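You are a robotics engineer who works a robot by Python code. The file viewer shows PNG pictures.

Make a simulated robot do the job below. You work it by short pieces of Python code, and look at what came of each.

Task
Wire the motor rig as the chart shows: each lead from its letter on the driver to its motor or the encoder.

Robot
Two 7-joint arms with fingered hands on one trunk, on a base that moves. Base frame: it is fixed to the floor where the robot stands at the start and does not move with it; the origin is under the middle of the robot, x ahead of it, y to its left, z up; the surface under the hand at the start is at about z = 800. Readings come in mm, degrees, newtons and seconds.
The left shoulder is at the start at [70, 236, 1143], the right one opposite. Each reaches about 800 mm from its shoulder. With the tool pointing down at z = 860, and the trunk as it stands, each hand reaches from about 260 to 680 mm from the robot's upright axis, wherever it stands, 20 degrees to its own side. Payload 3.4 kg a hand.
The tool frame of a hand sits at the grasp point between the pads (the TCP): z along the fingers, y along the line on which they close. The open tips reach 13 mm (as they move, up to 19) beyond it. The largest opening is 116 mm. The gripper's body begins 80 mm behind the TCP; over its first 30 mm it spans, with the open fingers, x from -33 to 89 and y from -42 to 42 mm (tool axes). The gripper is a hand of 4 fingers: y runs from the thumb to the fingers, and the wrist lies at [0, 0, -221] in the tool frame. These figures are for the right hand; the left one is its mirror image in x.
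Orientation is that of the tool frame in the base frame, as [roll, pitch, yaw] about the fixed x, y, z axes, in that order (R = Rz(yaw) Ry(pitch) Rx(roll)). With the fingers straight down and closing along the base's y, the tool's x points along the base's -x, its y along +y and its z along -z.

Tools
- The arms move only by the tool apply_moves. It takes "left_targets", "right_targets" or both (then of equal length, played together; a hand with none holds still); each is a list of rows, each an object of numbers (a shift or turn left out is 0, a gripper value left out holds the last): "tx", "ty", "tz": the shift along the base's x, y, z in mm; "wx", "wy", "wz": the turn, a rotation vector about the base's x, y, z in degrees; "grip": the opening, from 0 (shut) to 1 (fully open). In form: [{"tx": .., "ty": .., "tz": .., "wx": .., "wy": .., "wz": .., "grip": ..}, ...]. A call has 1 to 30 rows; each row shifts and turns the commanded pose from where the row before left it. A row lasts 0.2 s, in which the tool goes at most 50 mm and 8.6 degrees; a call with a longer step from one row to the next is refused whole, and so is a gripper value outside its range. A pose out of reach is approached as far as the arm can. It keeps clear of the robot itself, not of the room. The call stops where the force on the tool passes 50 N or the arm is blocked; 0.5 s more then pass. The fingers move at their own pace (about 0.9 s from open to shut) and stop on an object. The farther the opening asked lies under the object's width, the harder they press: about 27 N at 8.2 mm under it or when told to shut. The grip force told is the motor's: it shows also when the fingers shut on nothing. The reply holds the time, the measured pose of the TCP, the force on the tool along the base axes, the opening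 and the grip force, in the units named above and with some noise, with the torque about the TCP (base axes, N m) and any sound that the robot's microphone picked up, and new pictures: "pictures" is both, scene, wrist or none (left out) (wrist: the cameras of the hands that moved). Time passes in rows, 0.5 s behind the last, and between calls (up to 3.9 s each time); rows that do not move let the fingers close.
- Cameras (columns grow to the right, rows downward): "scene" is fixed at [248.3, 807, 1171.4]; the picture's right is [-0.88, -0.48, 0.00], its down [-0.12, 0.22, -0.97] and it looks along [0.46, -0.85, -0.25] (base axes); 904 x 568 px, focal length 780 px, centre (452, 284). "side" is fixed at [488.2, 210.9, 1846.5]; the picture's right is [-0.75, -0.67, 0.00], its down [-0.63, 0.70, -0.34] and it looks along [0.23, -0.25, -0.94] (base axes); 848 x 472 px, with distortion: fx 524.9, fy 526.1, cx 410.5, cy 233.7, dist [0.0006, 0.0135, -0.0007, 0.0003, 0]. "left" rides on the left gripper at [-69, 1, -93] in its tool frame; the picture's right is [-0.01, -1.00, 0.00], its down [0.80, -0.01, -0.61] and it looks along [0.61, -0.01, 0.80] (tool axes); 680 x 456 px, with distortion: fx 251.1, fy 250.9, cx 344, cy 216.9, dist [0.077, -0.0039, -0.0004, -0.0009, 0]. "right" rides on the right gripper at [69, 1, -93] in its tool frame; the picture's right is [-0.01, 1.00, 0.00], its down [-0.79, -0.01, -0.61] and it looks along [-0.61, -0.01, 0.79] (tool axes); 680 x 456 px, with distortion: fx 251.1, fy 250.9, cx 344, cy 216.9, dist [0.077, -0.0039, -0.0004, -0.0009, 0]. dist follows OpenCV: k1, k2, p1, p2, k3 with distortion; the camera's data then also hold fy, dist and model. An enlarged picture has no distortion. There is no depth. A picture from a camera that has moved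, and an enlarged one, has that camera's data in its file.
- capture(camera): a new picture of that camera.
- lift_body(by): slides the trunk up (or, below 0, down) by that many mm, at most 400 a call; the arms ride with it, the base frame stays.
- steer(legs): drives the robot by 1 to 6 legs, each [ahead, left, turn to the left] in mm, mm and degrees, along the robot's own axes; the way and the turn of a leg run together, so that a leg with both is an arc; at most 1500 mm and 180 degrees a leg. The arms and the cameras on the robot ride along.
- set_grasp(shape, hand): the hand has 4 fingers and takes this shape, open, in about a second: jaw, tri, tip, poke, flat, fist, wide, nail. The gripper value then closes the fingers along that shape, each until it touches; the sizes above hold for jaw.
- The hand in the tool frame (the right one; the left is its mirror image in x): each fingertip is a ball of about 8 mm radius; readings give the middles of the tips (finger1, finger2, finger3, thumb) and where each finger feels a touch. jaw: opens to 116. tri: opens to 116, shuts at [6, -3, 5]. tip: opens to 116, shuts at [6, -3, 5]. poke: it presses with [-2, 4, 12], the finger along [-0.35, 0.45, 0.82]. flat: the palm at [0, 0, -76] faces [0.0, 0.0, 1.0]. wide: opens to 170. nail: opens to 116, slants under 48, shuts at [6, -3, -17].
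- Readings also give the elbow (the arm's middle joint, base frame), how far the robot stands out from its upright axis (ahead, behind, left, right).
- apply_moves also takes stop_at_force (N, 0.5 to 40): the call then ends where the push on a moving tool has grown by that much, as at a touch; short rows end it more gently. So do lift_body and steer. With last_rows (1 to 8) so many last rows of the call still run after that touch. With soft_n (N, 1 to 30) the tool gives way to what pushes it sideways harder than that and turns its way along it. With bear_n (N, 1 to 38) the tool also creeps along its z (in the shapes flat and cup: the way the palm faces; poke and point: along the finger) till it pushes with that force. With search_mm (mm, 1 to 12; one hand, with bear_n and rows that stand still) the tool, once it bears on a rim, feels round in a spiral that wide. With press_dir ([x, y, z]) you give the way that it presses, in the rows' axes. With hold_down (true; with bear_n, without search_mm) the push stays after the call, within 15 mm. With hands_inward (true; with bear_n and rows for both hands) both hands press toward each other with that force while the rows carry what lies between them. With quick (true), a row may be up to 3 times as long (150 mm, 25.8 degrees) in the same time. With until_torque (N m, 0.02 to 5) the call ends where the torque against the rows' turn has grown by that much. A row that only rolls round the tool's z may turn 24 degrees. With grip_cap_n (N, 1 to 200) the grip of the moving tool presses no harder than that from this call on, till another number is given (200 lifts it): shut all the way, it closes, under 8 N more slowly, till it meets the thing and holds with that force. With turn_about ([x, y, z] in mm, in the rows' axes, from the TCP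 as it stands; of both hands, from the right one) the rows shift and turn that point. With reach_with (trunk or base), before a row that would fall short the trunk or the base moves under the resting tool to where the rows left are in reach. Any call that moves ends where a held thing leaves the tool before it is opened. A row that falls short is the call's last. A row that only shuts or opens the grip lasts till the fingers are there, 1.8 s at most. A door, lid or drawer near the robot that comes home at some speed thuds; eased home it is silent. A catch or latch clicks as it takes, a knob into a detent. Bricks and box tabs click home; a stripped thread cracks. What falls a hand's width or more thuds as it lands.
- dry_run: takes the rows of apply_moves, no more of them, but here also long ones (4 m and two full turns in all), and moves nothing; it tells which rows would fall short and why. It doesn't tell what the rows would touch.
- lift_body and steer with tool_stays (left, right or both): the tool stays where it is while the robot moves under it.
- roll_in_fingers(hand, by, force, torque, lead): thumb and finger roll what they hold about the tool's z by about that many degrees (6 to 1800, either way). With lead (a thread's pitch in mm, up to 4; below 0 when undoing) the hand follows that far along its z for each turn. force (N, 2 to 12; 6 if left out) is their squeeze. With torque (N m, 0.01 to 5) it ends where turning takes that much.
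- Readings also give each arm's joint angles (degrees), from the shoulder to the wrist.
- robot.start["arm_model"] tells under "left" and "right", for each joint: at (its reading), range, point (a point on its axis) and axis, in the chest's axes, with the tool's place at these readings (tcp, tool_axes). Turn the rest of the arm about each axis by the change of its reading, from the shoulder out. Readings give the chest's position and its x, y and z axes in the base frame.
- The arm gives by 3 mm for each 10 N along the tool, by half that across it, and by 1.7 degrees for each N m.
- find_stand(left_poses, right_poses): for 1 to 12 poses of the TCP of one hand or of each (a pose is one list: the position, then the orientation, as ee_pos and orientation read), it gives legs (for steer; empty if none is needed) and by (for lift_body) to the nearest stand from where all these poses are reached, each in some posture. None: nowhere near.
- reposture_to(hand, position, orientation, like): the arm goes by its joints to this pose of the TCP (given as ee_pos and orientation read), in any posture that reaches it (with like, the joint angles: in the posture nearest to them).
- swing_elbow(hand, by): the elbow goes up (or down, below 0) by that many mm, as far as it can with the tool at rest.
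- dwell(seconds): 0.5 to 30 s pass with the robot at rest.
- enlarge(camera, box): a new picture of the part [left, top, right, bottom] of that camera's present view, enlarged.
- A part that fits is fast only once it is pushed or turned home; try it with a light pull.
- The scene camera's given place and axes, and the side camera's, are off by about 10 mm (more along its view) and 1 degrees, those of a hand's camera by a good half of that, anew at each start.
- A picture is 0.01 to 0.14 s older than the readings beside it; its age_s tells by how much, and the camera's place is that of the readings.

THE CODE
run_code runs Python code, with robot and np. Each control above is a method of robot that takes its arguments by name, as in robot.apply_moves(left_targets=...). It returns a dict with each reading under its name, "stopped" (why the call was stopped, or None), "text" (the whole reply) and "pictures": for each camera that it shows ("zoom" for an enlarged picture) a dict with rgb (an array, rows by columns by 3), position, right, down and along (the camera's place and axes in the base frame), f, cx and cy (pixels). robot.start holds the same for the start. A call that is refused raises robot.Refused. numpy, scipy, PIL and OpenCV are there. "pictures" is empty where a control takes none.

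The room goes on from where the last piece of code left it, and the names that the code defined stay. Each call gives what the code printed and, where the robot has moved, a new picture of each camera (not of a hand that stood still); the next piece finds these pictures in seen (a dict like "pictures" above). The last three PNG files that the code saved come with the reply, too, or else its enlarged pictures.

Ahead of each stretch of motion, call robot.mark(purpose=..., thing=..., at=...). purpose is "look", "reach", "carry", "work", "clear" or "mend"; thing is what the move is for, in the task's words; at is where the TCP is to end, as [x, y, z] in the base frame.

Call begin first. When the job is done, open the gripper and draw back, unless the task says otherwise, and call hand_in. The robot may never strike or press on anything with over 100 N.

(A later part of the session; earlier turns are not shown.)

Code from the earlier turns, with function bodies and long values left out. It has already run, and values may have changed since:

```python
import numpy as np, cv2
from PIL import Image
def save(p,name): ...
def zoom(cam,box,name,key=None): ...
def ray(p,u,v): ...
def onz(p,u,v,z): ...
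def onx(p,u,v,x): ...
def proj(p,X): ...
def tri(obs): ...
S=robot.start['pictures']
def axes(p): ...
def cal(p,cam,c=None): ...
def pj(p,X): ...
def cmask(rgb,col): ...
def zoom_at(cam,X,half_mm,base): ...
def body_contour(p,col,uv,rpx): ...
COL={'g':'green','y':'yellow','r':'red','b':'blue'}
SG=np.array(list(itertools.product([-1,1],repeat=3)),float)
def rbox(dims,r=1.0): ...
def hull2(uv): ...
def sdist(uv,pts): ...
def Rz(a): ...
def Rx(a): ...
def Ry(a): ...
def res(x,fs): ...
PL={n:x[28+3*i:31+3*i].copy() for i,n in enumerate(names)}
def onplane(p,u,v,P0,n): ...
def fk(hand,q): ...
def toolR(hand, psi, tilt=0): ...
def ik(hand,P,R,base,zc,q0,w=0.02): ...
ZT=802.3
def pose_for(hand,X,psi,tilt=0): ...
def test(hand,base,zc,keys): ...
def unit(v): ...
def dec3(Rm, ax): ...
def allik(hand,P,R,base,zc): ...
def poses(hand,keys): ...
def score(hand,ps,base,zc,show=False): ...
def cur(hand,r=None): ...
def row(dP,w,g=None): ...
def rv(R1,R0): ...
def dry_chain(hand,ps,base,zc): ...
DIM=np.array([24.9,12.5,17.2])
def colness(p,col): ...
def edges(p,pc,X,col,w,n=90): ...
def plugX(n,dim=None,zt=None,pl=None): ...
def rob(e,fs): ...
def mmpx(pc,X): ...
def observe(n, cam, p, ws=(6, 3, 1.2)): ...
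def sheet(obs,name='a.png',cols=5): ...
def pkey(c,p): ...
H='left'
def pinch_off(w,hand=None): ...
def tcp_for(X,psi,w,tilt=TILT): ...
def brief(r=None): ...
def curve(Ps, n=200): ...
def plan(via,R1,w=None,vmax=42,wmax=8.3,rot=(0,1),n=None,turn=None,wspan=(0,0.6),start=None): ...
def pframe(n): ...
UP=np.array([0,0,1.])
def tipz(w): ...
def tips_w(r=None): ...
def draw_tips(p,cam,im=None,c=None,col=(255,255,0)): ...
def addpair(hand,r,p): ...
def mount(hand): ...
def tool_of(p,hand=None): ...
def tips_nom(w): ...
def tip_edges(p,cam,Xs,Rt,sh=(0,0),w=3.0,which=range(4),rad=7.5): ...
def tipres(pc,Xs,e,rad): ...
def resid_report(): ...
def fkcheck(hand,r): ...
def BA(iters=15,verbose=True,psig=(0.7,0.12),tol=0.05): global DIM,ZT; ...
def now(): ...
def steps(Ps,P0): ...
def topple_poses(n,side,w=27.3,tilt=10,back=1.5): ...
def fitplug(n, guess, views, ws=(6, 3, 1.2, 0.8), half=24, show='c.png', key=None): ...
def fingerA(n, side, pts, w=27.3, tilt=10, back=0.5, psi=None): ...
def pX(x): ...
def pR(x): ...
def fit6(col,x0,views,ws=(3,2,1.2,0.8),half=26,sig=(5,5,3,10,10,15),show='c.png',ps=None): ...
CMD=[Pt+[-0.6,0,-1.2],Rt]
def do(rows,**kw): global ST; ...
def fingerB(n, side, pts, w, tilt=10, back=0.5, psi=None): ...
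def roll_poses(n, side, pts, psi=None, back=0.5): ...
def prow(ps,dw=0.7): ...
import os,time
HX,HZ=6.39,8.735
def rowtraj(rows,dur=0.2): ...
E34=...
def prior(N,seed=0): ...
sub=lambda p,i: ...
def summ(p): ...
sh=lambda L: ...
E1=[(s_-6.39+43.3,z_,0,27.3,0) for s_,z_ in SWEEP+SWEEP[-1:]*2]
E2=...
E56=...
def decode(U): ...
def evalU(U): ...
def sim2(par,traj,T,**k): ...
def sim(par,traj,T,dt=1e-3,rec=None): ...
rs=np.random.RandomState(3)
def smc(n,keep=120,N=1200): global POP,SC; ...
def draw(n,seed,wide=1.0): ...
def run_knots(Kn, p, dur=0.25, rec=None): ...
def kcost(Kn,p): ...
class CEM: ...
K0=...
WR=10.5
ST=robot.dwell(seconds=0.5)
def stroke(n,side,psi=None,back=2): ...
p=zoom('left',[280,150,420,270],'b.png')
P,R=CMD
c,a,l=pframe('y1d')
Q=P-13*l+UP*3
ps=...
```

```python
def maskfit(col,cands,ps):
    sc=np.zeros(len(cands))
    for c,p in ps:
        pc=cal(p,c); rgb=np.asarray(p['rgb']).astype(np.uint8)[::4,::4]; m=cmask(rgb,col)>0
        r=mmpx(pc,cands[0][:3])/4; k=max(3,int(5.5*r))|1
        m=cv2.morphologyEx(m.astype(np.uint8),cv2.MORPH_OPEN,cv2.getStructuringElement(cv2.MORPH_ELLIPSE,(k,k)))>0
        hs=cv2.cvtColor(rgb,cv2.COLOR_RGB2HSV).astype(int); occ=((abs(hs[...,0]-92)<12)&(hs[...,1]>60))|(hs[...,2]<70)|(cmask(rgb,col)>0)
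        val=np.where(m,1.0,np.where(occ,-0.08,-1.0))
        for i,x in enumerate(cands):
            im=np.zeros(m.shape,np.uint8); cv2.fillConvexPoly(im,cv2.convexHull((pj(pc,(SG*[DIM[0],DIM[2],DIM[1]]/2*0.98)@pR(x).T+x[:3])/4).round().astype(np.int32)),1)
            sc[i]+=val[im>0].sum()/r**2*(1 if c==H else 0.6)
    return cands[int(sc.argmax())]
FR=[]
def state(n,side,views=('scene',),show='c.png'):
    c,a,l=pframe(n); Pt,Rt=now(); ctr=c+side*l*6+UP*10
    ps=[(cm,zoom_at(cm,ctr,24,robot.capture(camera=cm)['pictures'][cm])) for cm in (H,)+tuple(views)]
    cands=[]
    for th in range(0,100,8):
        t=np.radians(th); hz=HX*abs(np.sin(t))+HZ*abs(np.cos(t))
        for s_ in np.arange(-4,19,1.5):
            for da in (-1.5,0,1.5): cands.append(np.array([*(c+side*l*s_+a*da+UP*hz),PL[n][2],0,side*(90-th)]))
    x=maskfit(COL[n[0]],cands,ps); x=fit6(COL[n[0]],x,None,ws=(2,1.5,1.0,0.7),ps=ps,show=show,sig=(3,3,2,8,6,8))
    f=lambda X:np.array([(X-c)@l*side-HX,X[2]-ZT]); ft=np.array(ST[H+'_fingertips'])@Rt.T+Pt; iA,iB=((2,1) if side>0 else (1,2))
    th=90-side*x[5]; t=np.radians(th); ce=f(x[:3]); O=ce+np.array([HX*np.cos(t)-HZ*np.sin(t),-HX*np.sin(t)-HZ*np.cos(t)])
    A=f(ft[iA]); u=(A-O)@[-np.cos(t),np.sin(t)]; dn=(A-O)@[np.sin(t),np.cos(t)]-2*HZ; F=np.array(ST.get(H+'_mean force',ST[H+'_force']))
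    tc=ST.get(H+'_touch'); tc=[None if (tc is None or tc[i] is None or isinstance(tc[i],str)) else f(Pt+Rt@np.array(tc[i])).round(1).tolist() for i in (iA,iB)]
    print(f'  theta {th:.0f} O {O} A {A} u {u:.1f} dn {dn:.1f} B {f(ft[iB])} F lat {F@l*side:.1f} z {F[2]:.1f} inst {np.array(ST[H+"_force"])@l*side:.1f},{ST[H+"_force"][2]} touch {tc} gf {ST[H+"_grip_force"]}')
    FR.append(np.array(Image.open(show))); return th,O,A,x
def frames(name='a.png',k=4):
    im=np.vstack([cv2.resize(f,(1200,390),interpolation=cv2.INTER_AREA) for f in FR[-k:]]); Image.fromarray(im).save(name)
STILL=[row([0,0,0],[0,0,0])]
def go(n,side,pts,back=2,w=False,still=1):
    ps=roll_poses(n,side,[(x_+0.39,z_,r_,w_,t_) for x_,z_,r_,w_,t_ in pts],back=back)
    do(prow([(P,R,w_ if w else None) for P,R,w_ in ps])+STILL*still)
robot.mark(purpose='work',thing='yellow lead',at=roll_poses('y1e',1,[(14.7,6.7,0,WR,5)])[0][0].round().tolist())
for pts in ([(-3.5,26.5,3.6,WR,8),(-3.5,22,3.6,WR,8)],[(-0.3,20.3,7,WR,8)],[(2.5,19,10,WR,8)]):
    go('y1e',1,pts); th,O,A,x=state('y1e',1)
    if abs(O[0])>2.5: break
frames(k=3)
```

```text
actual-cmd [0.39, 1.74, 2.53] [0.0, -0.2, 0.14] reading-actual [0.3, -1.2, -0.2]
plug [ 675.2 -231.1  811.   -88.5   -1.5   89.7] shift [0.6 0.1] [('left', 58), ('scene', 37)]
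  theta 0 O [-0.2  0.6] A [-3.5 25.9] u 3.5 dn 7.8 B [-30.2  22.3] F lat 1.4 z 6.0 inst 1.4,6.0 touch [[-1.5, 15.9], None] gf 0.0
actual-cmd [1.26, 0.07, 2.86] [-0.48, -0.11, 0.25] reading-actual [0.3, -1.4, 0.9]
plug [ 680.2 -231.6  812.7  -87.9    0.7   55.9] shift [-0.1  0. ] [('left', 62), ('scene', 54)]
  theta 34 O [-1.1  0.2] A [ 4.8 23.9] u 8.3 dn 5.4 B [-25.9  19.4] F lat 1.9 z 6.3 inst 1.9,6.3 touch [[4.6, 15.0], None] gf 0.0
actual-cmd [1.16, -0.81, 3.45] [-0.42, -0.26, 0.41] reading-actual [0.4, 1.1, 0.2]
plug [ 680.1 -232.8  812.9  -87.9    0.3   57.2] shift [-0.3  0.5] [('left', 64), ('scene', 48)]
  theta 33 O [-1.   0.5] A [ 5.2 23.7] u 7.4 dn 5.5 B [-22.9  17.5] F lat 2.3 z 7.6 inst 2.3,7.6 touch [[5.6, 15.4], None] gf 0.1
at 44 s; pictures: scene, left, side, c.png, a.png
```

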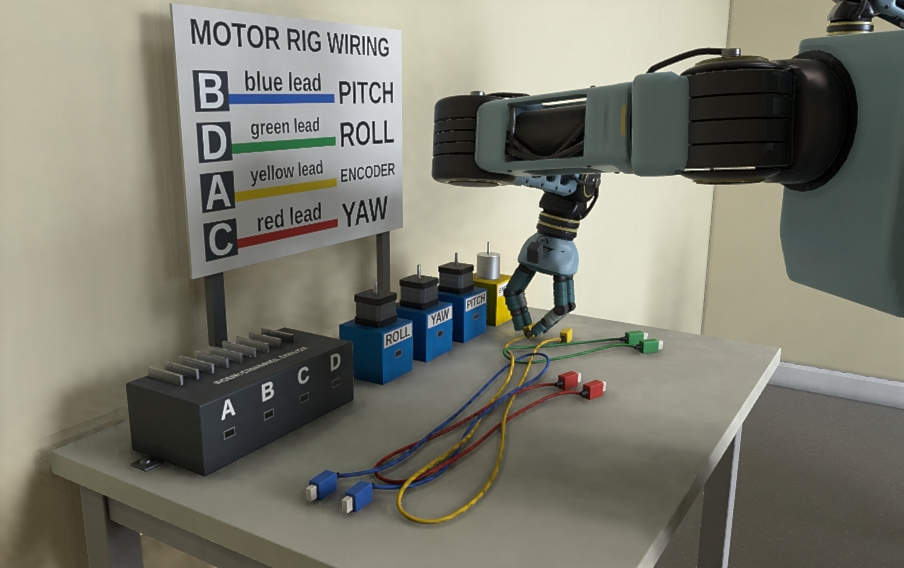

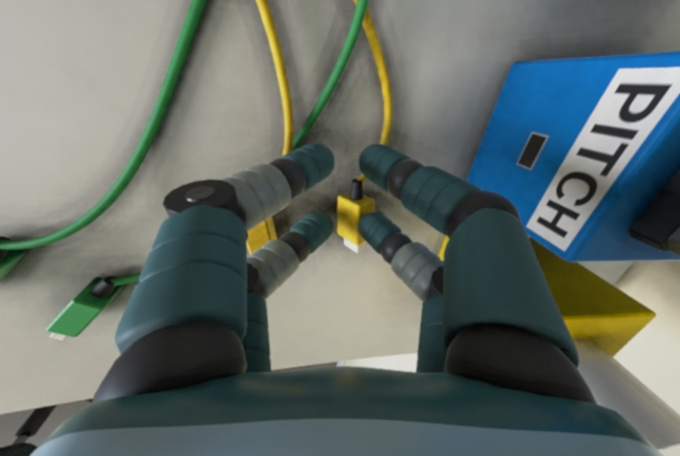

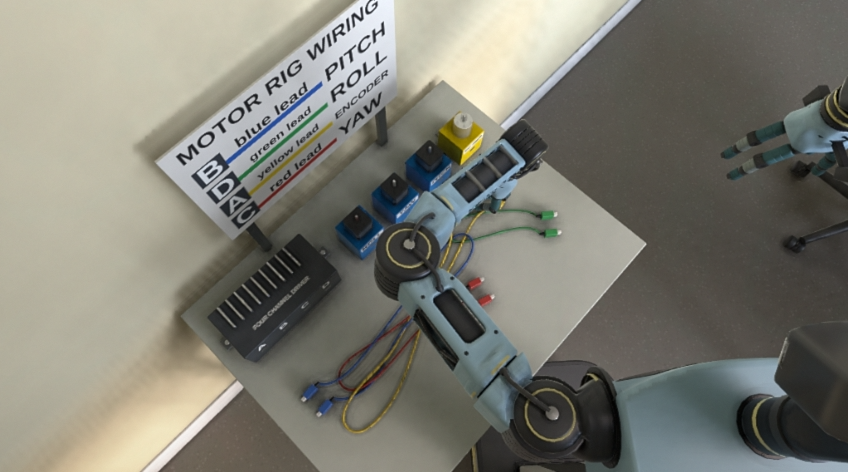

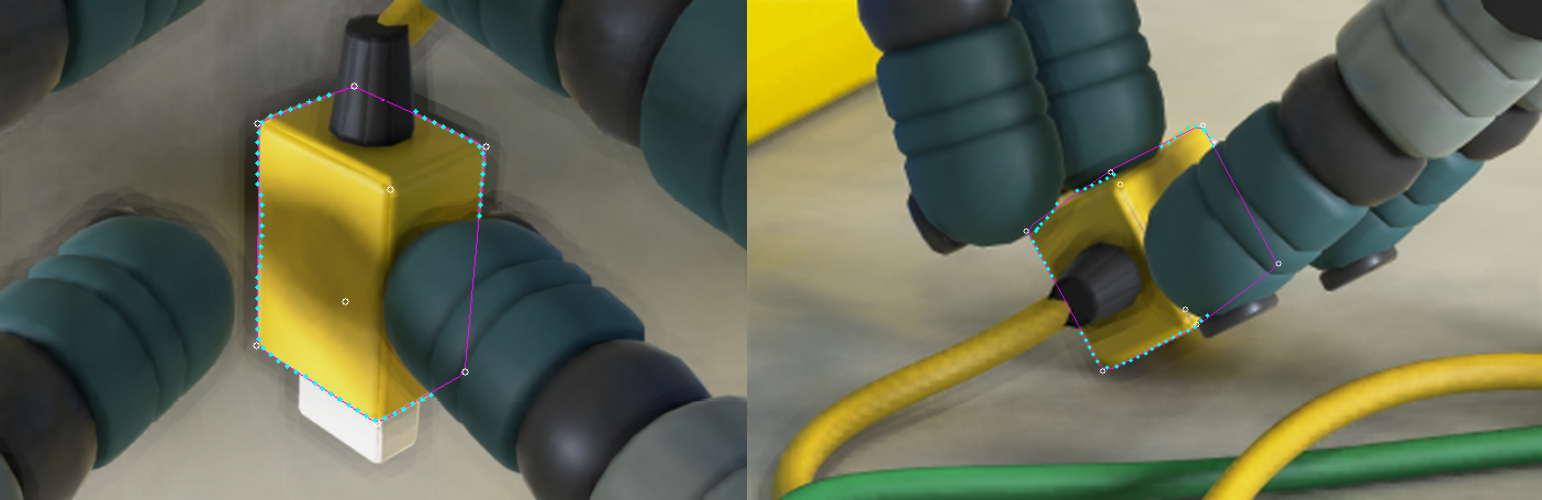

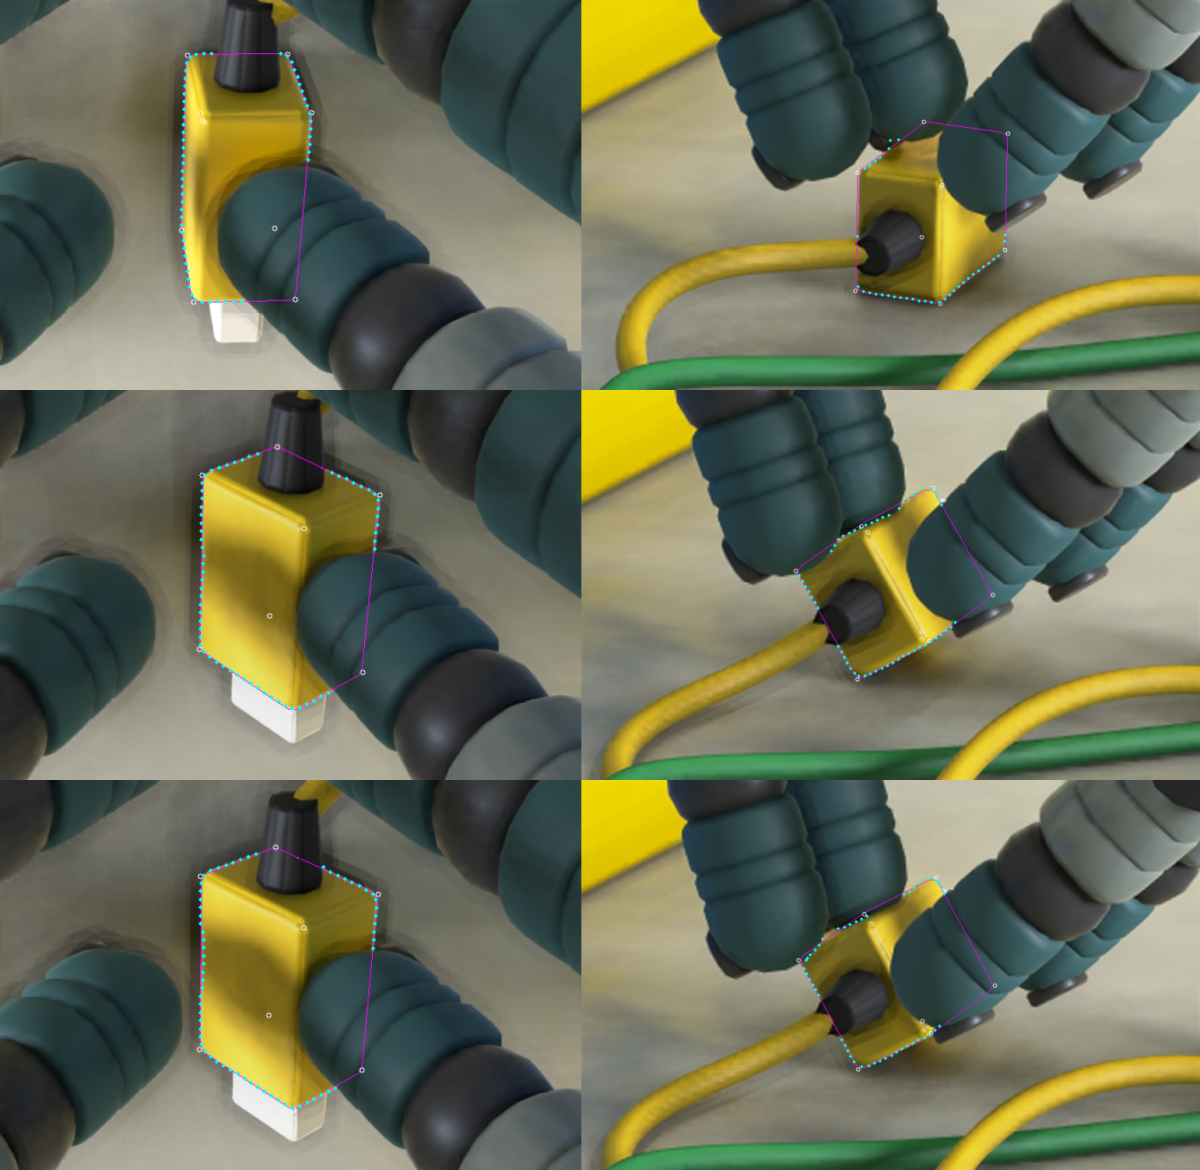

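```python
def sim(par,traj,T,dt=1e-3,rec=None,init=None):
    f=np.float32; g=lambda k:np.asarray(par[k],f); N=len(par['mu_f'])
    m=np.full(N,4e-5,f); I=m*55; W=g('W'); k1=g('T1'); k2=g('T2'); t0=np.radians(g('th0')); kp=g('kp'); rc=g('rc')
    x=np.full(N,-HX,f); z=np.full(N,HZ,f); th=np.zeros(N,f); vx=np.zeros(N,f); vz=vx.copy(); om=vx.copy(); NS=4
    d=np.zeros((2,2,N),f); h=np.zeros((2,N),f); sp=np.zeros((2,NS,N),f); st=np.zeros((4,N),f); sn=np.zeros((2,N),f)
    c11=g('c11'); c22=g('c22'); c12=-g('cc')*np.sqrt(c11*c22); det=c11*c22-c12**2; K00,K01,K11=c22/det,-c12/det,c11/det
    b=f(0.03+dt); D00,D01,D11=b*K00+f(.008),b*K01,b*K11+f(.008); det=D00*D11-D01**2; D00,D01,D11=D11/det,-D01/det,D00/det
    sg=np.array([1,-1],f)[:,None]; nail=(np.arange(NS)>=2)[None,:,None]; o_=g('off')
    So=np.stack([o_*.57,o_*.57+4.6,g('nx'),g('nx')+5.5]).astype(f)[None]; Su=np.stack([o_*.82,o_*.82+6.6,0.8-g('nd'),4.6-g('nd')]).astype(f)[None]
    mu=np.where(nail,g('mu_n'),g('mu_f')).astype(f); kk=np.where(nail,g('kn'),kp).astype(f); kk[:,1]*=0.5
    rad=(np.where(nail,0.8,g('r'))+rc).astype(f); mut=g('mu_t'); dec=np.exp(-dt/g('tau')).astype(f); ex,ez,ca=g('ex'),g('ez'),g('ca')
    cx=np.array([1,-1,-1,1],f)[:,None]*(HX-rc); cz=np.array([-1,-1,1,1],f)[:,None]*(HZ-rc); prev=None; out=[]; fmax=np.zeros(N,f)
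    for i in range(int(round(T/dt))):
        if i%10==0:
            a0=[np.broadcast_to(np.asarray(v,f),(N,)) for v in traj(i*dt)]; a1=[np.broadcast_to(np.asarray(v,f),(N,)) for v in traj((i+10)*dt)]
        u=f((i%10)/10); Ax,Az,rho,w,sq=[p+(q-p)*u for p,q in zip(a0,a1)]; rho=rho*f(np.pi/180); cr,sr=np.cos(rho),np.sin(rho)
        bx=Ax+ex+h[0]+np.stack([0*w,-(w+16)*cr]); bz=Az+ez+h[1]+np.stack([0*w,-(w+16)*sr])
        lo=sg[:,None]*(So+d[:,0][:,None]); up=Su+d[:,1][:,None]
        px=bx[:,None]+lo*cr-up*sr; pz=bz[:,None]+lo*sr+up*cr
        if prev is None: prev=(px,pz,rho)
        ux=(px-prev[0])/f(dt); uz=(pz-prev[1])/f(dt); wb=(rho-prev[2])/f(dt); prev=(px,pz,rho)
        c,s=np.cos(th),np.sin(th); rx=px-x; rz=pz-z; lx=rx*c-rz*s; lz=rx*s+rz*c
        qx=np.abs(lx)-(HX-rc); qz=np.abs(lz)-(HZ-rc); ox=np.maximum(qx,0); oz=np.maximum(qz,0); do_=np.sqrt(ox*ox+oz*oz); ins=do_<1e-5
        dist=np.where(ins,np.maximum(qx,qz),do_); nx=np.where(ins,qx>qz,ox/(do_+f(1e-6)))*np.sign(lx); nz=np.where(ins,qx<=qz,oz/(do_+f(1e-6)))*np.sign(lz)
        Nx=nx*c+nz*s; Nz=-nx*s+nz*c; pen=np.maximum(rad-dist,0); arm=dist-rc+pen*f(0.5)
        ex_=rx-Nx*arm; ez_=rz-Nz*arm; Vx=vx+om*ez_; Vz=vz-om*ex_
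        fn=np.maximum(kk*pen*(1+f(0.004)*(Vx*Nx+Vz*Nz)/(pen+f(0.5))),0)
        vt=(ux+wb*Nz*arm-Vx)*Nz-(uz-wb*Nx*arm-Vz)*Nx
        sp=np.clip(sp*dec+vt*f(dt)*f(4),-mu*fn,mu*fn)
        fx=-fn*Nx+sp*Nz; fz=-fn*Nz-sp*Nx
        Fx=fx.sum((0,1)); Fz=fz.sum((0,1))-W; M=(ez_*fx-ex_*fz).sum((0,1))
        tx=cx*c+cz*s; tz=-cx*s+cz*c-rc; pt=np.maximum(-(z+tz),0); ft=np.maximum(f(8)*pt-np.where(pt>0,f(0.004)*(vz-om*tx),0),0)
        st=np.clip(st*dec-(vx+om*tz)*f(dt*5),-mut*ft,mut*ft); e2=np.maximum(th-t0,0)
        Fx=Fx+st.sum(0)-f(0.002)*(x+HX); Fz=Fz+ft.sum(0); M=M+(tz*st-tx*ft).sum(0)-k1*th-k2*np.tanh(e2*f(3))
        vx=(vx+Fx/m*f(dt))*f(0.96); vz=(vz+Fz/m*f(dt))*f(0.96); om=(om+M/I*f(dt))*f(0.96); x=x+vx*f(dt); z=z+vz*f(dt); th=th+om*f(dt)
        gx=-fx.sum(1); gz=-fz.sum(1); nt=np.maximum(-(pz[:,2:].min(1)-f(0.8)),0)*g('kn')
        sn=np.clip(sn-ux[:,2]*f(dt*3),-mut*nt,mut*nt); gx=gx+sn; gz=gz+nt
        Go=sg*(gx*cr+gz*sr)-sq; Gu=-gx*sr+gz*cr
        ro=Go-(K00*d[:,0]+K01*d[:,1]); ru=Gu-(K01*d[:,0]+K11*d[:,1])
        d[:,0]+=f(dt)*(D00*ro+D01*ru); d[:,1]+=f(dt)*(D01*ro+D11*ru)
        GX,GZ=gx.sum(0),gz.sum(0); h[0]+=(GX*f(0.2)-h[0])*f(dt/0.05); h[1]+=(GZ*ca-h[1])*f(dt/0.05); fmax=np.maximum(fmax,GZ)
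        if rec is not None and any(abs(t-(i+1)*dt)<dt/2 for t in rec):
            cxs=bx+sg*d[:,0]*cr-d[:,1]*sr; czs=bz+sg*d[:,0]*sr+d[:,1]*cr; wn=fn[0]+1e-4; wn=wn/wn.sum(0)
            out.append(dict(x=x+HX,z=z.copy(),th=np.degrees(th),Fx=GX,Fz=GZ,dA=d[0,0].copy(),dB=d[1,0].copy(),h=h[1].copy(),Ax=cxs[0],Az=czs[0],Bx=cxs[1],Bz=czs[1],fmax=fmax.copy(),tx=(wn*ex_[0]).sum(0)+x,tz=(wn*ez_[0]).sum(0)+z,nail=wn[2:].sum(0),fB=fn[1].sum(0)))
    return out
BND=dict(W=(0.05,0.5,1),T1=(0.5,25,1),T2=(1,50,1),th0=(22,36,0),kp=(1.0,5,1),kn=(1,6,1),rc=(0.05,1.5,0),c11=(0.8,4,1),c22=(0.1,0.6,1),cc=(0.2,0.93,0),mu_f=(0.5,1.6,0),mu_n=(0.1,1.4,0),mu_t=(0.3,1.1,0),r=(6.5,8,0),off=(0,3.5,0),nd=(8,11.5,0),nx=(-1,2.5,0),tau=(0.2,20,1),ca=(0.25,0.5,0))
NP=len(BND)
for e,(xa,xb,za,zb) in {'1':(-1,1,-2,0),'2':(0,2.5,-1.6,1),'3':(0,2.5,-1.2,1),'5':(-1.2,2.5,-1,1),'7':(-2,1.5,-1,1),'8':(-0.3,1.8,-0.7,1)}.items(): BND['ex'+e]=(xa,xb,0); BND['ez'+e]=(za,zb,0)
KEYS=list(BND)
Kq=K0*[1,1,1.2,1]; tq=np.linspace(0,6,9)
E7=[(-4,30,3.6,WR,0),(-4,27.5,3.6,WR,0),(-4,24.3,3.6,WR,0)]+[tuple(np.interp(t_,np.arange(7),Kq[:,j]) for j in range(3))+(WR,0) for t_ in tq]; E7+=E7[-1:]*2
E8=[(-3.5,30,3.6,WR,0),(-3.5,26.5,3.6,WR,0)]+[(-3.5,22,3.6,WR,0)]*3+[(-0.3,20.3,7,WR,0)]*4+[(2.5,19,10,WR,0)]*4
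def evalU(U):
    p=decode(U); N=len(U)
    def run(Es,ids,T,rec):
        pp={k:np.concatenate([p[k+e] if k in('ex','ez') else p[k] for e in ids]) for k in KEYS[:NP]+['ex','ez']}; trs=[rowtraj(E) for E in Es]
        o=sim(pp,lambda t:np.repeat(np.array([tr(t) for tr in trs]),N,0).T,T,rec=rec)
        return lambda i,j:{k:v[j*N:(j+1)*N] for k,v in o[i].items()}
    a=run([E1,E2,E7,E8],'1278',2.6,[0.8,1.6,2.4,2.6]); b=run([E34,E56],'35',4.2,[1.8,2.8,3.4,4.2])
    e1,e2,e7=a(3,0),a(3,1),a(3,2); e3,e4,e5,e6=b(0,0),b(2,0),b(1,1),b(3,1); cap=lambda v:np.log1p(v*v)
    st=lambda e,th,x,A,F,tc:cap((e['th']-th)/3)+cap((e['x']-x)/1)+.5*(cap((e['Ax']-A[0])/1)+cap((e['Az']-A[1])/1)+cap((e['Fx']-F[0])/.8)+cap((e['Fz']-F[1])/1)+cap((e['tx']-tc)/1.2))
    parts=dict(e1=.5*(cap(e1['th']/6)+cap((e1['x']-12)/2.5)),e2=cap(e2['th']/6)+cap((e2['x']-9.2)/3),e3=st(e3,35,5.8,(6.7,22.8),(2.2,4.8),6),e4=cap(e4['th']/6)+cap((e4['x']-1.4)/2),
      e5=cap((e5['th']-53)/4)+cap((e5['x']-9.7)/1.5)+cap((e5['Fz']-9)/1.5)+cap((e5['Ax']-e5['Bx']-28.4)/1.5)+cap((e5['Az']-13.8)/1),e6=cap(e6['th']/10),e7=cap((e7['th']-10)/10)+cap((e7['x']-7.5)/3)+cap((e7['Fz']-4.5)/2),
      e8a=st(a(0,3),0,0,(-3.5,25.5),(1.4,6),-1.5),e8b=st(a(1,3),34,4.9,(4.8,23.6),(1.9,6.3),4.6),e8c=st(a(2,3),33,4.8,(5.2,23.3),(2.3,7.6),5.6))
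    return np.nan_to_num(sum(parts.values()),nan=99),parts
POP=rs.rand(1500,len(KEYS)); t=time.time(); SC,parts=evalU(POP); print(time.time()-t,np.sort(SC)[[0,10,100]])
smc(6,keep=110,N=1000)
```

```text
28.963806867599487 [28.  32.4 41.3]
[25.  28.5 34.2]
[22.7 25.8 29.8]
[19.4 23.2 27.2]
[18.8 21.4 24.8]
[15.7 19.7 22.5]
[15.7 18.3 20.5]
at 44 s; pictures: none, as the robot has not moved
```

```python
smc(10,keep=110,N=1000); best=POP[np.argsort(SC)[:100]]; summ(decode(best)); s,parts=evalU(best); print({k:np.percentile(v,[10,50,90]).round(1).tolist() for k,v in parts.items()})
```

```text
[15.1 16.4 19.1]
[13.7 15.3 17.5]
[13.2 14.6 15.9]
[12.7 13.9 15. ]
[12.6 13.5 14.3]
[12.6 13.  13.8]
[11.5 12.6 13.3]
[10.5 12.  12.9]
[10.5 11.6 12.6]
[10.5 11.4 12.3]
{'W': [0.07, 0.11, 0.15], 'T1': [4.79, 6.57, 8.98], 'T2': [28.57, 39.88, 48.14], 'th0': [27.26, 28.38, 30.33], 'kp': [2.97, 3.52, 4.21], 'kn': [4.99, 5.29, 5.88], 'rc': [0.54, 0.69, 1.01], 'c11': [2.58, 2.84, 3.21], 'c22': [0.15, 0.22, 0.4], 'cc': [0.58, 0.66, 0.75], 'mu_f': [1.04, 1.24, 1.32], 'mu_n': [0.58, 0.84, 1.03], 'mu_t': [0.41, 0.49, 0.52], 'r': [7.31, 7.53, 7.7], 'off': [0.52, 0.85, 1.23], 'nd': [9.03, 9.5, 9.83], 'nx': [0.6, 1.0, 1.38], 'tau': [2.81, 6.78, 15.22], 'ca': [0.3, 0.33, 0.35], 'ex1': [-0.59, -0.35, -0.23], 'ez1': [-0.52, -0.24, -0.05], 'ex2': [0.67, 1.29, 2.02], 'ez2': [-0.63, -0.02, 0.74], 'ex3': [1.22, 1.53, 1.91], 'ez3': [-0.88, -0.41, -0.05], 'ex5': [0.49, 0.79, 1.24], 'ez5': [0.13, 0.48, 0.72], 'ex7': [-1.86, -1.54, -0.98], 'ez7': [-0.13, 0.34, 0.93], 'ex8': [0.23, 0.49, 0.7], 'ez8': [-0.38, 0.12, 0.42]}
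{'e1': [0.0, 0.0, 0.1], 'e2': [0.0, 0.2, 0.6], 'e3': [1.3, 2.0, 2.8], 'e4': [0.4, 0.8, 1.2], 'e5': [0.1, 0.4, 0.8], 'e6': [0.0, 0.0, 0.1], 'e7': [1.3, 1.7, 4.2], 'e8a': [0.7, 1.2, 1.6], 'e8b': [1.1, 1.4, 1.9], 'e8c': [2.3, 3.2, 3.9]}
at 44 s; pictures: none, as the robot has not moved
```

```python
POST=decode(best)
def draw(n,seed,wide=1.0,ex0=0.6,exs=1.0):
    r=np.random.RandomState(seed); i=r.randint(100,size=n); p={k:POST[k][i].copy() for k in KEYS[:NP]}; E=lambda s_:np.exp(s_*wide*r.randn(n))
    p['mu_t']=np.clip(p['mu_t']+0.06*wide*r.randn(n),0.33,0.9); p['T2']*=0.85*E(.3); p['T1']*=E(.3); p['c11']*=0.9*E(.2); p['kp']*=E(.2); p['kn']*=0.85*E(.1)
    p['mu_f']=np.clip(p['mu_f']-0.1+0.15*wide*r.randn(n),0.7,1.6); p['mu_n']=np.clip(p['mu_n']-0.1+0.2*wide*r.randn(n),0.25,1.5); p['off']=np.clip(p['off']+0.4+0.5*wide*r.randn(n),0,3)
    p['ex']=ex0+exs*wide*r.permutation(np.linspace(-1.6,1.6,n)); p['ez']=0.2+0.6*exs*wide*r.permutation(np.linspace(-1.6,1.6,n)); return p
def run_knots(Kn,p,dur=0.22,rec=None,pre=None):
    P,n=len(Kn),len(p['W'])
    if pre is None: first=Kn[:,:1].copy(); first[:,:,1]=28
    else: first=np.tile(np.array(pre,float)[None],(P,1,1))
    last=Kn[:,-1:]; lift=last.copy(); lift[:,:,1]+=8
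    A=np.concatenate([first,Kn,last,lift,lift],1); sq=np.zeros(A.shape[:2]+(1,)); sq[:,-3:]=8; A=np.concatenate([A,sq],2)
    A=np.repeat(A,n,0).transpose(1,2,0); pp={k:np.tile(v,P) for k,v in p.items()}; T=round(dur*(len(A)-1),3)
    o=sim(pp,rowtraj(A,dur),T,rec=rec or [T]); return [{k:v.reshape(P,n) for k,v in q.items()} for q in o]
def kcost(Kn,p,pre=None):
    o=run_knots(Kn,p,pre=pre)[-1]; al=90-o['th']+Kn[:,-1,2][:,None]*-1; off=(o['Az']+o['Bz'])/2-o['z']
    c=np.minimum((abs(al)/25)**1.5,3)+np.minimum(np.maximum(abs(off)-3,0)/2,1.5)+np.maximum(o['fmax']-20,0)/20
    full=Kn if pre is None else np.concatenate([np.tile(np.array(pre,float)[None,-1:],(len(Kn),1,1)),Kn],1)
    sm=(np.diff(full,2,axis=1)**2*[1/150,1/150,1/700,1/200]).sum((1,2))/5+(np.maximum(-np.diff(full[...,3],axis=1),0)).sum(1)/40
    r=np.radians(Kn[...,2]); bx=Kn[...,0]-(Kn[...,3]+16)*np.cos(r); bz=Kn[...,1]-(Kn[...,3]+16)*np.sin(r); le=r+np.radians(33)
    nb=np.maximum(8-((bx+42)*np.cos(le)+(bz+2.5-17.5)*np.sin(le)),0).max(1)/20
    return np.nan_to_num(c,nan=4).mean(1)+sm+nb,al,off
LO=np.array([-8,4,-15,0.5]); HI=np.array([28,27,38,24])
class CEM:
    def __init__(s,m,pre=None,**kw): s.m=np.array(m,float); s.sd=np.ones_like(s.m)*[2.5,2,6,3.5]; s.it=0; s.pre=pre; s.kw=kw
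    def step(s,pop=120,n=16):
        z=rs.randn(pop,*s.m.shape); z=0.6*z+0.8*np.cumsum(rs.randn(pop,*s.m.shape),1)/np.sqrt(np.arange(1,len(s.m)+1))[:,None]
        Kn=np.clip(s.m+z*s.sd,LO,HI); Kn[0]=s.m; Kn[:,-1,2]=np.clip(Kn[:,-1,2],-3,3); s.it+=1
        c,al,off=kcost(Kn,draw(n,s.it,**s.kw),s.pre); i=np.argsort(c)[:14]; w=np.log(15/np.arange(1,15)); w/=w.sum()
        new=np.tensordot(w,Kn[i],1); s.sd=np.maximum(0.78*s.sd+0.22*np.sqrt(np.tensordot(w,(Kn[i]-s.m)**2,1)),[.3,.25,.8,.4]); s.m=new
        return round(float(c[0]),2)
    def report(s):
        c,al,off=kcost(s.m[None],draw(100,999,1.2,**s.kw),s.pre); print(c.round(2),s.m.round(1).tolist(),'\n  alpha',np.percentile(al,[0,5,25,50,75,90,95,100]).round(),'off',np.percentile(off,[5,50,95]))
PRE=[(-3.5,27,3.6,WR),(-3.5,22,3.6,WR),(-0.3,20.3,7,WR),(2.5,19,10,WR)]
O2={'a':CEM([(3,17.5,18,10.5),(5,16,22,11),(8,14,16,11),(11,11,8,11),(14,8,3,11),(15,6.5,0,11)],PRE,ex0=0.5,exs=0.35),
    'b':CEM([(4,18,8,4),(7,17,8,3),(10,15,10,5),(12,12,8,8),(14,9,4,10),(15,6.5,0,11)],PRE,ex0=0.5,exs=0.35)}
t=time.time()
for k in O2: print(k,[O2[k].step() for _ in range(13)],time.time()-t); O2[k].report()
```

```text
a [0.92, 0.84, 0.62, 0.79, 0.6, 0.63, 0.46, 0.57, 0.52, 0.48, 0.47, 0.42, 0.4] 64.48517322540283
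[0.6] [[3.9, 16.7, 9.3, 9.9], [4.7, 14.3, 9.2, 8.8], [6.6, 11.8, 6.7, 7.9], [8.7, 9.3, 1.1, 7.4], [11.0, 6.4, -1.0, 8.3], [13.4, 4.1, 2.1, 9.1]] 
  alpha [ 3.  4.  8. 12. 16. 22. 24. 46.] off [1.1 2.4 3.9]
b [4.26, 1.58, 0.77, 0.89, 1.0, 0.69, 0.53, 0.63, 0.65, 0.59, 0.58, 0.55, 0.46] 139.25684905052185
[0.7] [[3.8, 15.6, 8.3, 9.5], [5.2, 12.8, 7.7, 9.1], [6.8, 11.0, 8.5, 8.3], [8.8, 9.1, 4.4, 8.5], [10.5, 6.5, 0.8, 9.1], [11.8, 4.3, 1.6, 9.4]] 
  alpha [ 5.  6.  9. 14. 19. 24. 28. 89.] off [0.8 2.5 4.1]
at 44 s; pictures: none, as the robot has not moved
```

```python
KA=np.array([(3.8,16.3,9.5,WR),(5,13.8,9,WR),(6.7,11.5,7.5,WR),(8.7,9.2,3.5,WR),(11,6.5,0,WR),(13,4.5,0,WR)])
c,al,off=kcost(np.array([KA,KA-[0,0,0,2]]),draw(100,5,1.2,0.5,0.35),PRE); print(c,np.percentile(al,[0,25,50,75,90,100],axis=1).T)
for q in run_knots(KA[None],draw(60,5,1.0,0.5,0.35),pre=PRE,rec=list(np.arange(3,10)*0.22)): print({k:np.percentile(q[k],[10,50,90]).round(1).tolist() for k in('th','x','Fx','Fz','Ax','Az','fB')})
FR.clear()
for k,exp in zip(KA[:3],(30,36,42)):
    go('y1e',1,[(*k,8)]); th,O,A,x=state('y1e',1)
    if th<exp: break
frames(k=3)
```

```text
[0.8 0.7] [[ 4.9 11.3 16.  20.8 26.8 88.8]
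 [ 5.3  9.3 12.8 18.8 26.3 56.2]]
{'th': [26.3, 36.1, 38.3], 'x': [3.0, 5.8, 6.3], 'Fx': [0.8, 1.4, 1.9], 'Fz': [4.2, 6.3, 7.2], 'Ax': [4.7, 6.3, 7.3], 'Az': [21.1, 21.9, 22.7], 'fB': [0.0, 0.0, 0.0]}
{'th': [35.6, 42.6, 46.2], 'x': [4.7, 7.0, 7.6], 'Fx': [1.3, 1.9, 2.5], 'Fz': [6.4, 8.7, 9.8], 'Ax': [7.0, 8.5, 9.4], 'Az': [19.0, 20.1, 21.1], 'fB': [0.0, 0.0, 0.0]}
{'th': [43.2, 49.7, 57.0], 'x': [6.5, 7.9, 9.2], 'Fx': [1.8, 2.4, 3.0], 'Fz': [7.6, 9.6, 11.4], 'Ax': [8.9, 10.6, 12.2], 'Az': [17.0, 18.1, 19.2], 'fB': [0.0, 0.0, 0.0]}
{'th': [53.7, 64.4, 70.4], 'x': [7.0, 9.7, 11.1], 'Fx': [2.0, 3.3, 4.3], 'Fz': [5.2, 9.2, 12.0], 'Ax': [11.6, 14.1, 16.6], 'Az': [13.8, 15.4, 16.7], 'fB': [0.0, 0.0, 0.0]}
{'th': [67.9, 72.9, 81.4], 'x': [5.1, 7.7, 11.8], 'Fx': [1.0, 2.4, 4.1], 'Fz': [4.4, 5.2, 8.1], 'Ax': [13.0, 15.1, 18.3], 'Az': [10.7, 11.3, 12.5], 'fB': [0.0, 0.0, 0.7]}
{'th': [69.7, 76.1, 80.8], 'x': [5.5, 7.2, 11.2], 'Fx': [0.1, 1.4, 3.5], 'Fz': [6.8, 7.9, 9.3], 'Ax': [13.7, 15.4, 18.7], 'Az': [8.4, 9.1, 9.4], 'fB': [0.0, 0.3, 0.9]}
{'th': [70.6, 76.7, 81.7], 'x': [5.6, 7.4, 11.3], 'Fx': [-1.6, -0.2, 2.0], 'Fz': [10.7, 11.9, 13.5], 'Ax': [13.8, 15.6, 18.7], 'Az': [8.1, 8.9, 9.2], 'fB': [0.0, 0.4, 1.2]}
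actual-cmd [2.23, -0.76, 5.02] [-0.33, -0.34, 0.5] reading-actual [-1.0, 0.6, 0.4]
plug [ 681.2 -232.5  812.8  -87.9    0.3   52.7] shift [0.2 0.4] [('left', 64), ('scene', 52)]
  theta 37 O [-0.8  0.3] A [ 7.6 22.5] u 6.7 dn 5.2 B [-20.6  16.4] F lat 4.1 z 11.8 inst 4.1,11.8 touch [[6.9, 15.9], None] gf 0.0
actual-cmd [2.75, -1.5, 6.92] [-0.33, -1.02, 0.55] reading-actual [0.4, 0.2, -1.2]
plug [ 682.5 -233.1  813.5  -87.9    0.2   51.5] shift [0.3 0.5] [('left', 64), ('scene', 21)]
  theta 39 O [0.2 1. ] A [ 9.2 23. ] u 6.6 dn 5.3 B [-18.8  15.9] F lat 5.2 z 13.7 inst 5.2,13.7 touch [[7.2, 16.0], None] gf 0.2
actual-cmd [3.59, -0.19, 6.59] [-0.76, -0.8, 0.27] reading-actual [-0.6, -0.2, 1.3]
plug [ 683.2 -232.   812.2  -87.5    0.7   47.1] shift [0.5 0.3] [('left', 65), ('scene', 22)]
  theta 43 O [ 0.2 -0.1] A [11.7 19.4] u 4.9 dn 4.6 B [-16.5  14.2] F lat 7.9 z 18.1 inst 7.9,18.1 touch [[7.8, 15.0], None] gf 0.0
at 46 s; pictures: scene, left, side, c.png, a.png
```

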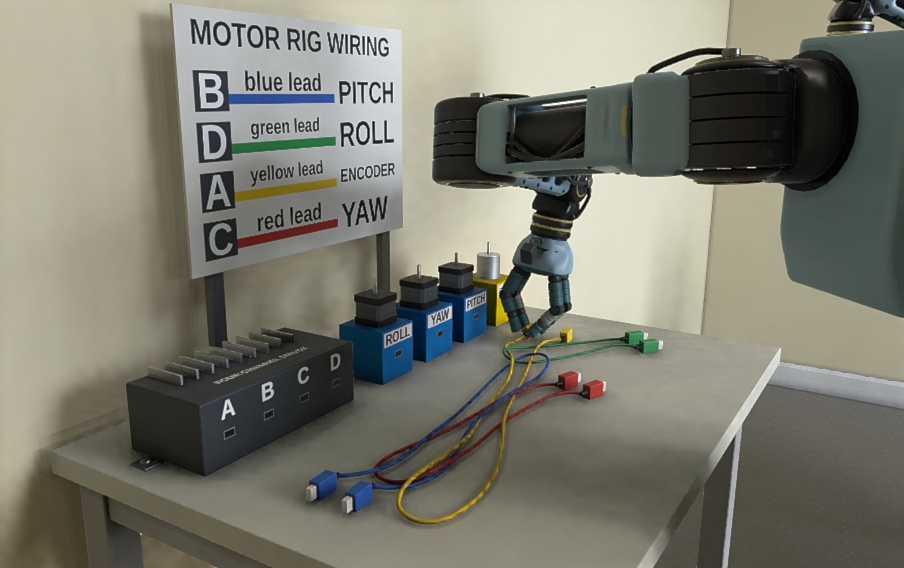

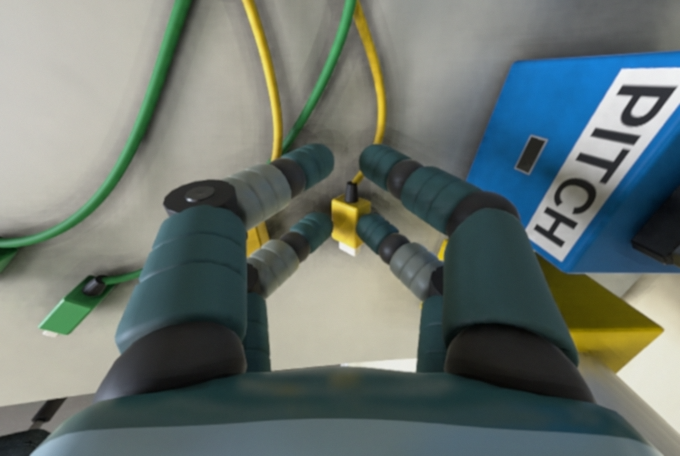

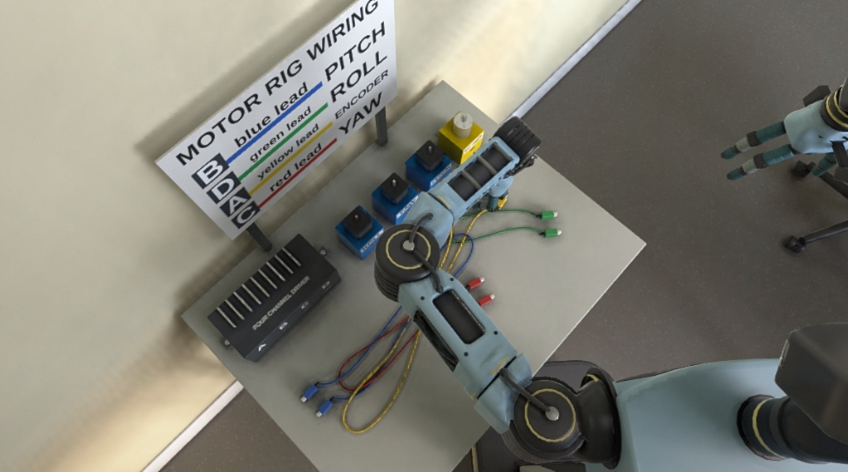

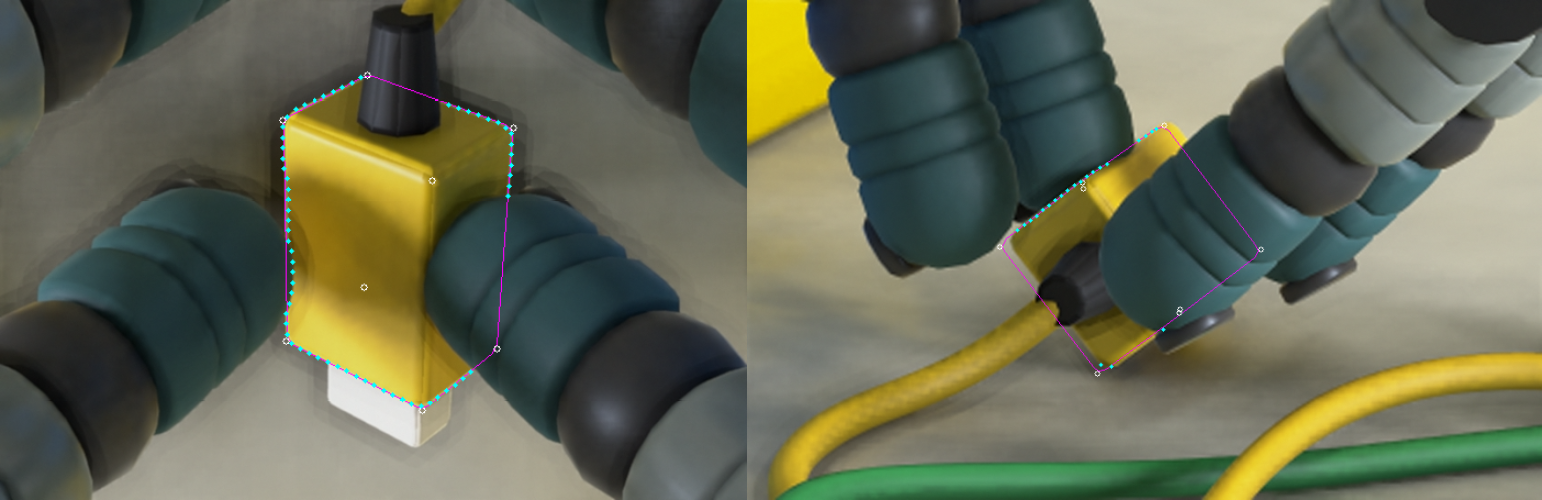

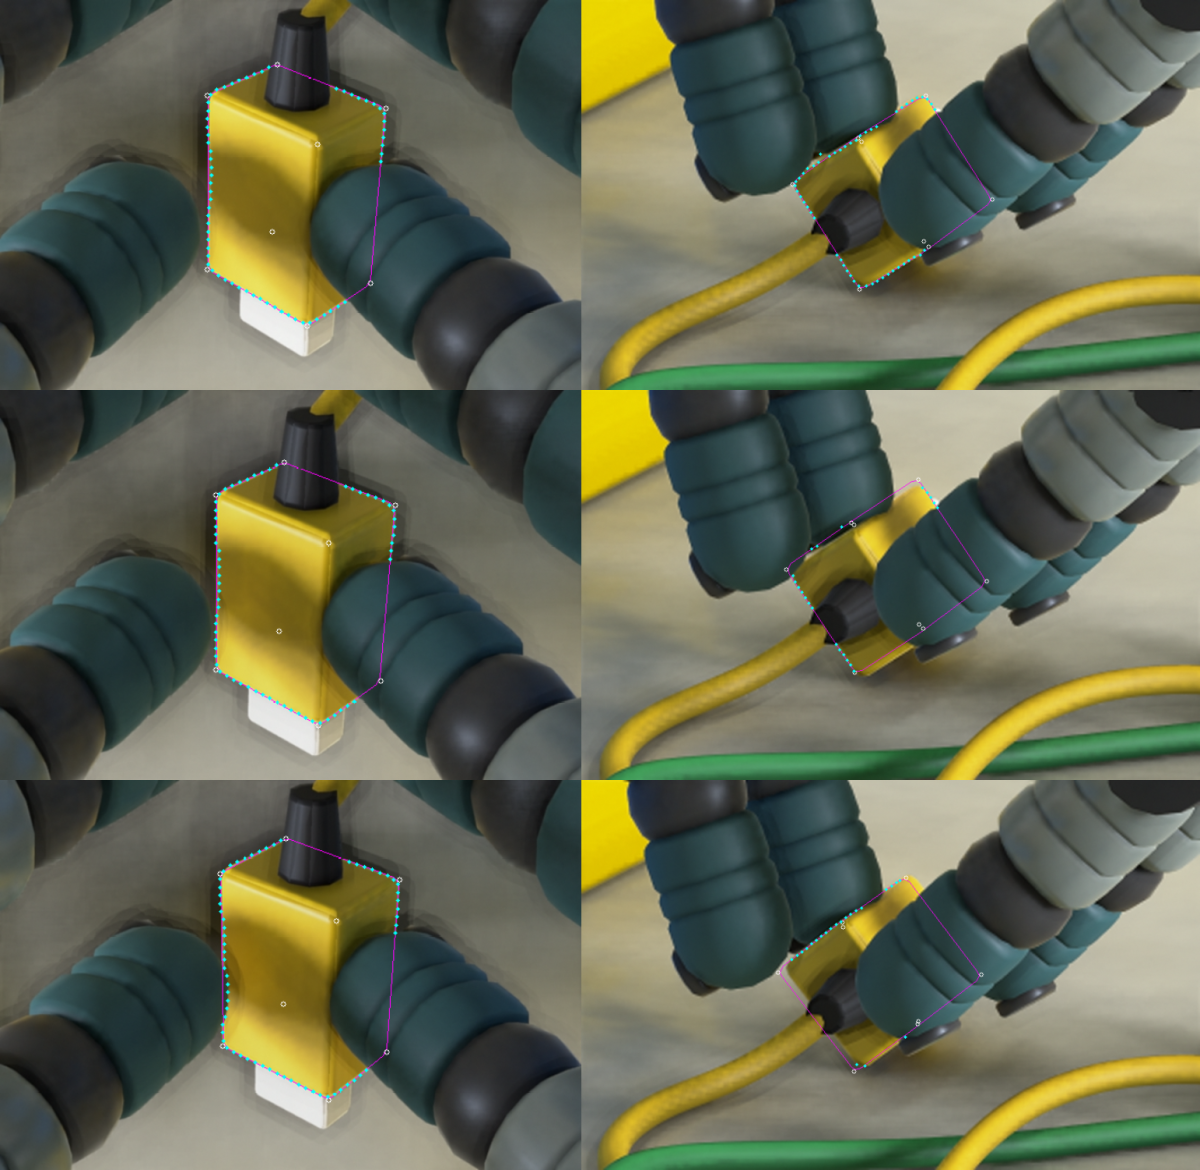

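```python
FR.clear()
for k,exp in zip([(11.5,12.2,11,WR),(14.5,10.0,7,WR),(17,7.5,2,WR)],(47,55,60)):
    go('y1e',1,[(*k,7)]); th,O,A,x=state('y1e',1)
    if th<exp: break
frames(k=3); brief()
```

```text
actual-cmd [1.87, 0.69, 5.51] [-0.58, -0.53, 0.31] reading-actual [0.9, -1.1, 0.2]
plug [ 684.7 -231.2  812.3  -87.3    0.5   31.3] shift [0.5 0.4] [('left', 60), ('scene', 44)]
  theta 59 O [-1.1  0.7] A [13.9 17.8] u 6.8 dn 4.3 B [-12.8  14.3] F lat 5.7 z 12.1 inst 5.7,12.1 touch [[9.0, 15.4], [-7.2, 9.7]] gf 0.1
actual-cmd [-0.11, -0.36, 2.5] [-0.23, -0.06, 0.26] reading-actual [-0.1, 0.3, -0.6]
plug [ 681.8 -232.8  810.6  -88.7    0.9   14. ] shift [-0.3  0.7] [('left', 77), ('scene', 38)]
  theta 76 O [-6.9  0.7] A [13.7 12.7] u 6.7 dn 5.4 B [-15.3   8.1] F lat 0.9 z 4.1 inst 0.9,4.1 touch [[9.8, 10.6], [-12.0, 7.5]] gf 0.0
actual-cmd [-1.07, 0.98, 0.86] [-0.22, -0.16, 0.24] reading-actual [2.7, 0.3, 1.0]
plug [ 684.2 -231.1  809.1  -89.3    2.1    3.9] shift [-0.5 -0.3] [('left', 77), ('scene', 28)]
  theta 86 O [-5.8  0.5] A [17.5  8. ] u 5.9 dn 6.3 B [-12.    7.6] F lat -1.4 z 2.6 inst -1.4,2.6 touch [[11.6, 9.2], [-5.5, 8.6]] gf 0.0
t 49.9 stopped None | tcp [ 686.3 -211.8  817.9] ori [-177.9, 6.8, -87.8] | pinch [ 687.2 -230.3  810.4] w 11.0 gf 0.0 F [-1.4, -0.1, 2.6] M [-0.02, 0.05, 0.02]
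  q [81.1, 41.2, -94.7, 81.8, -97.6, 85.3, 89.5] elbow [630.9, 60.1, 1097.8] tips [[-18.6, 13.4, 4.2], [19.5, 14.8, 4.9], [19.0, -14.7, 5.6], [-18.9, -13.0, 5.3]]
   ['left_touch: [-, [18.9, 8.3, 4.2], [18.3, -8.8, 4.3], -]', "left joints allow a turn about the tool's z of: [260.0, -80.0]"]
at 50 s; pictures: scene, left, side, c.png, a.png
```

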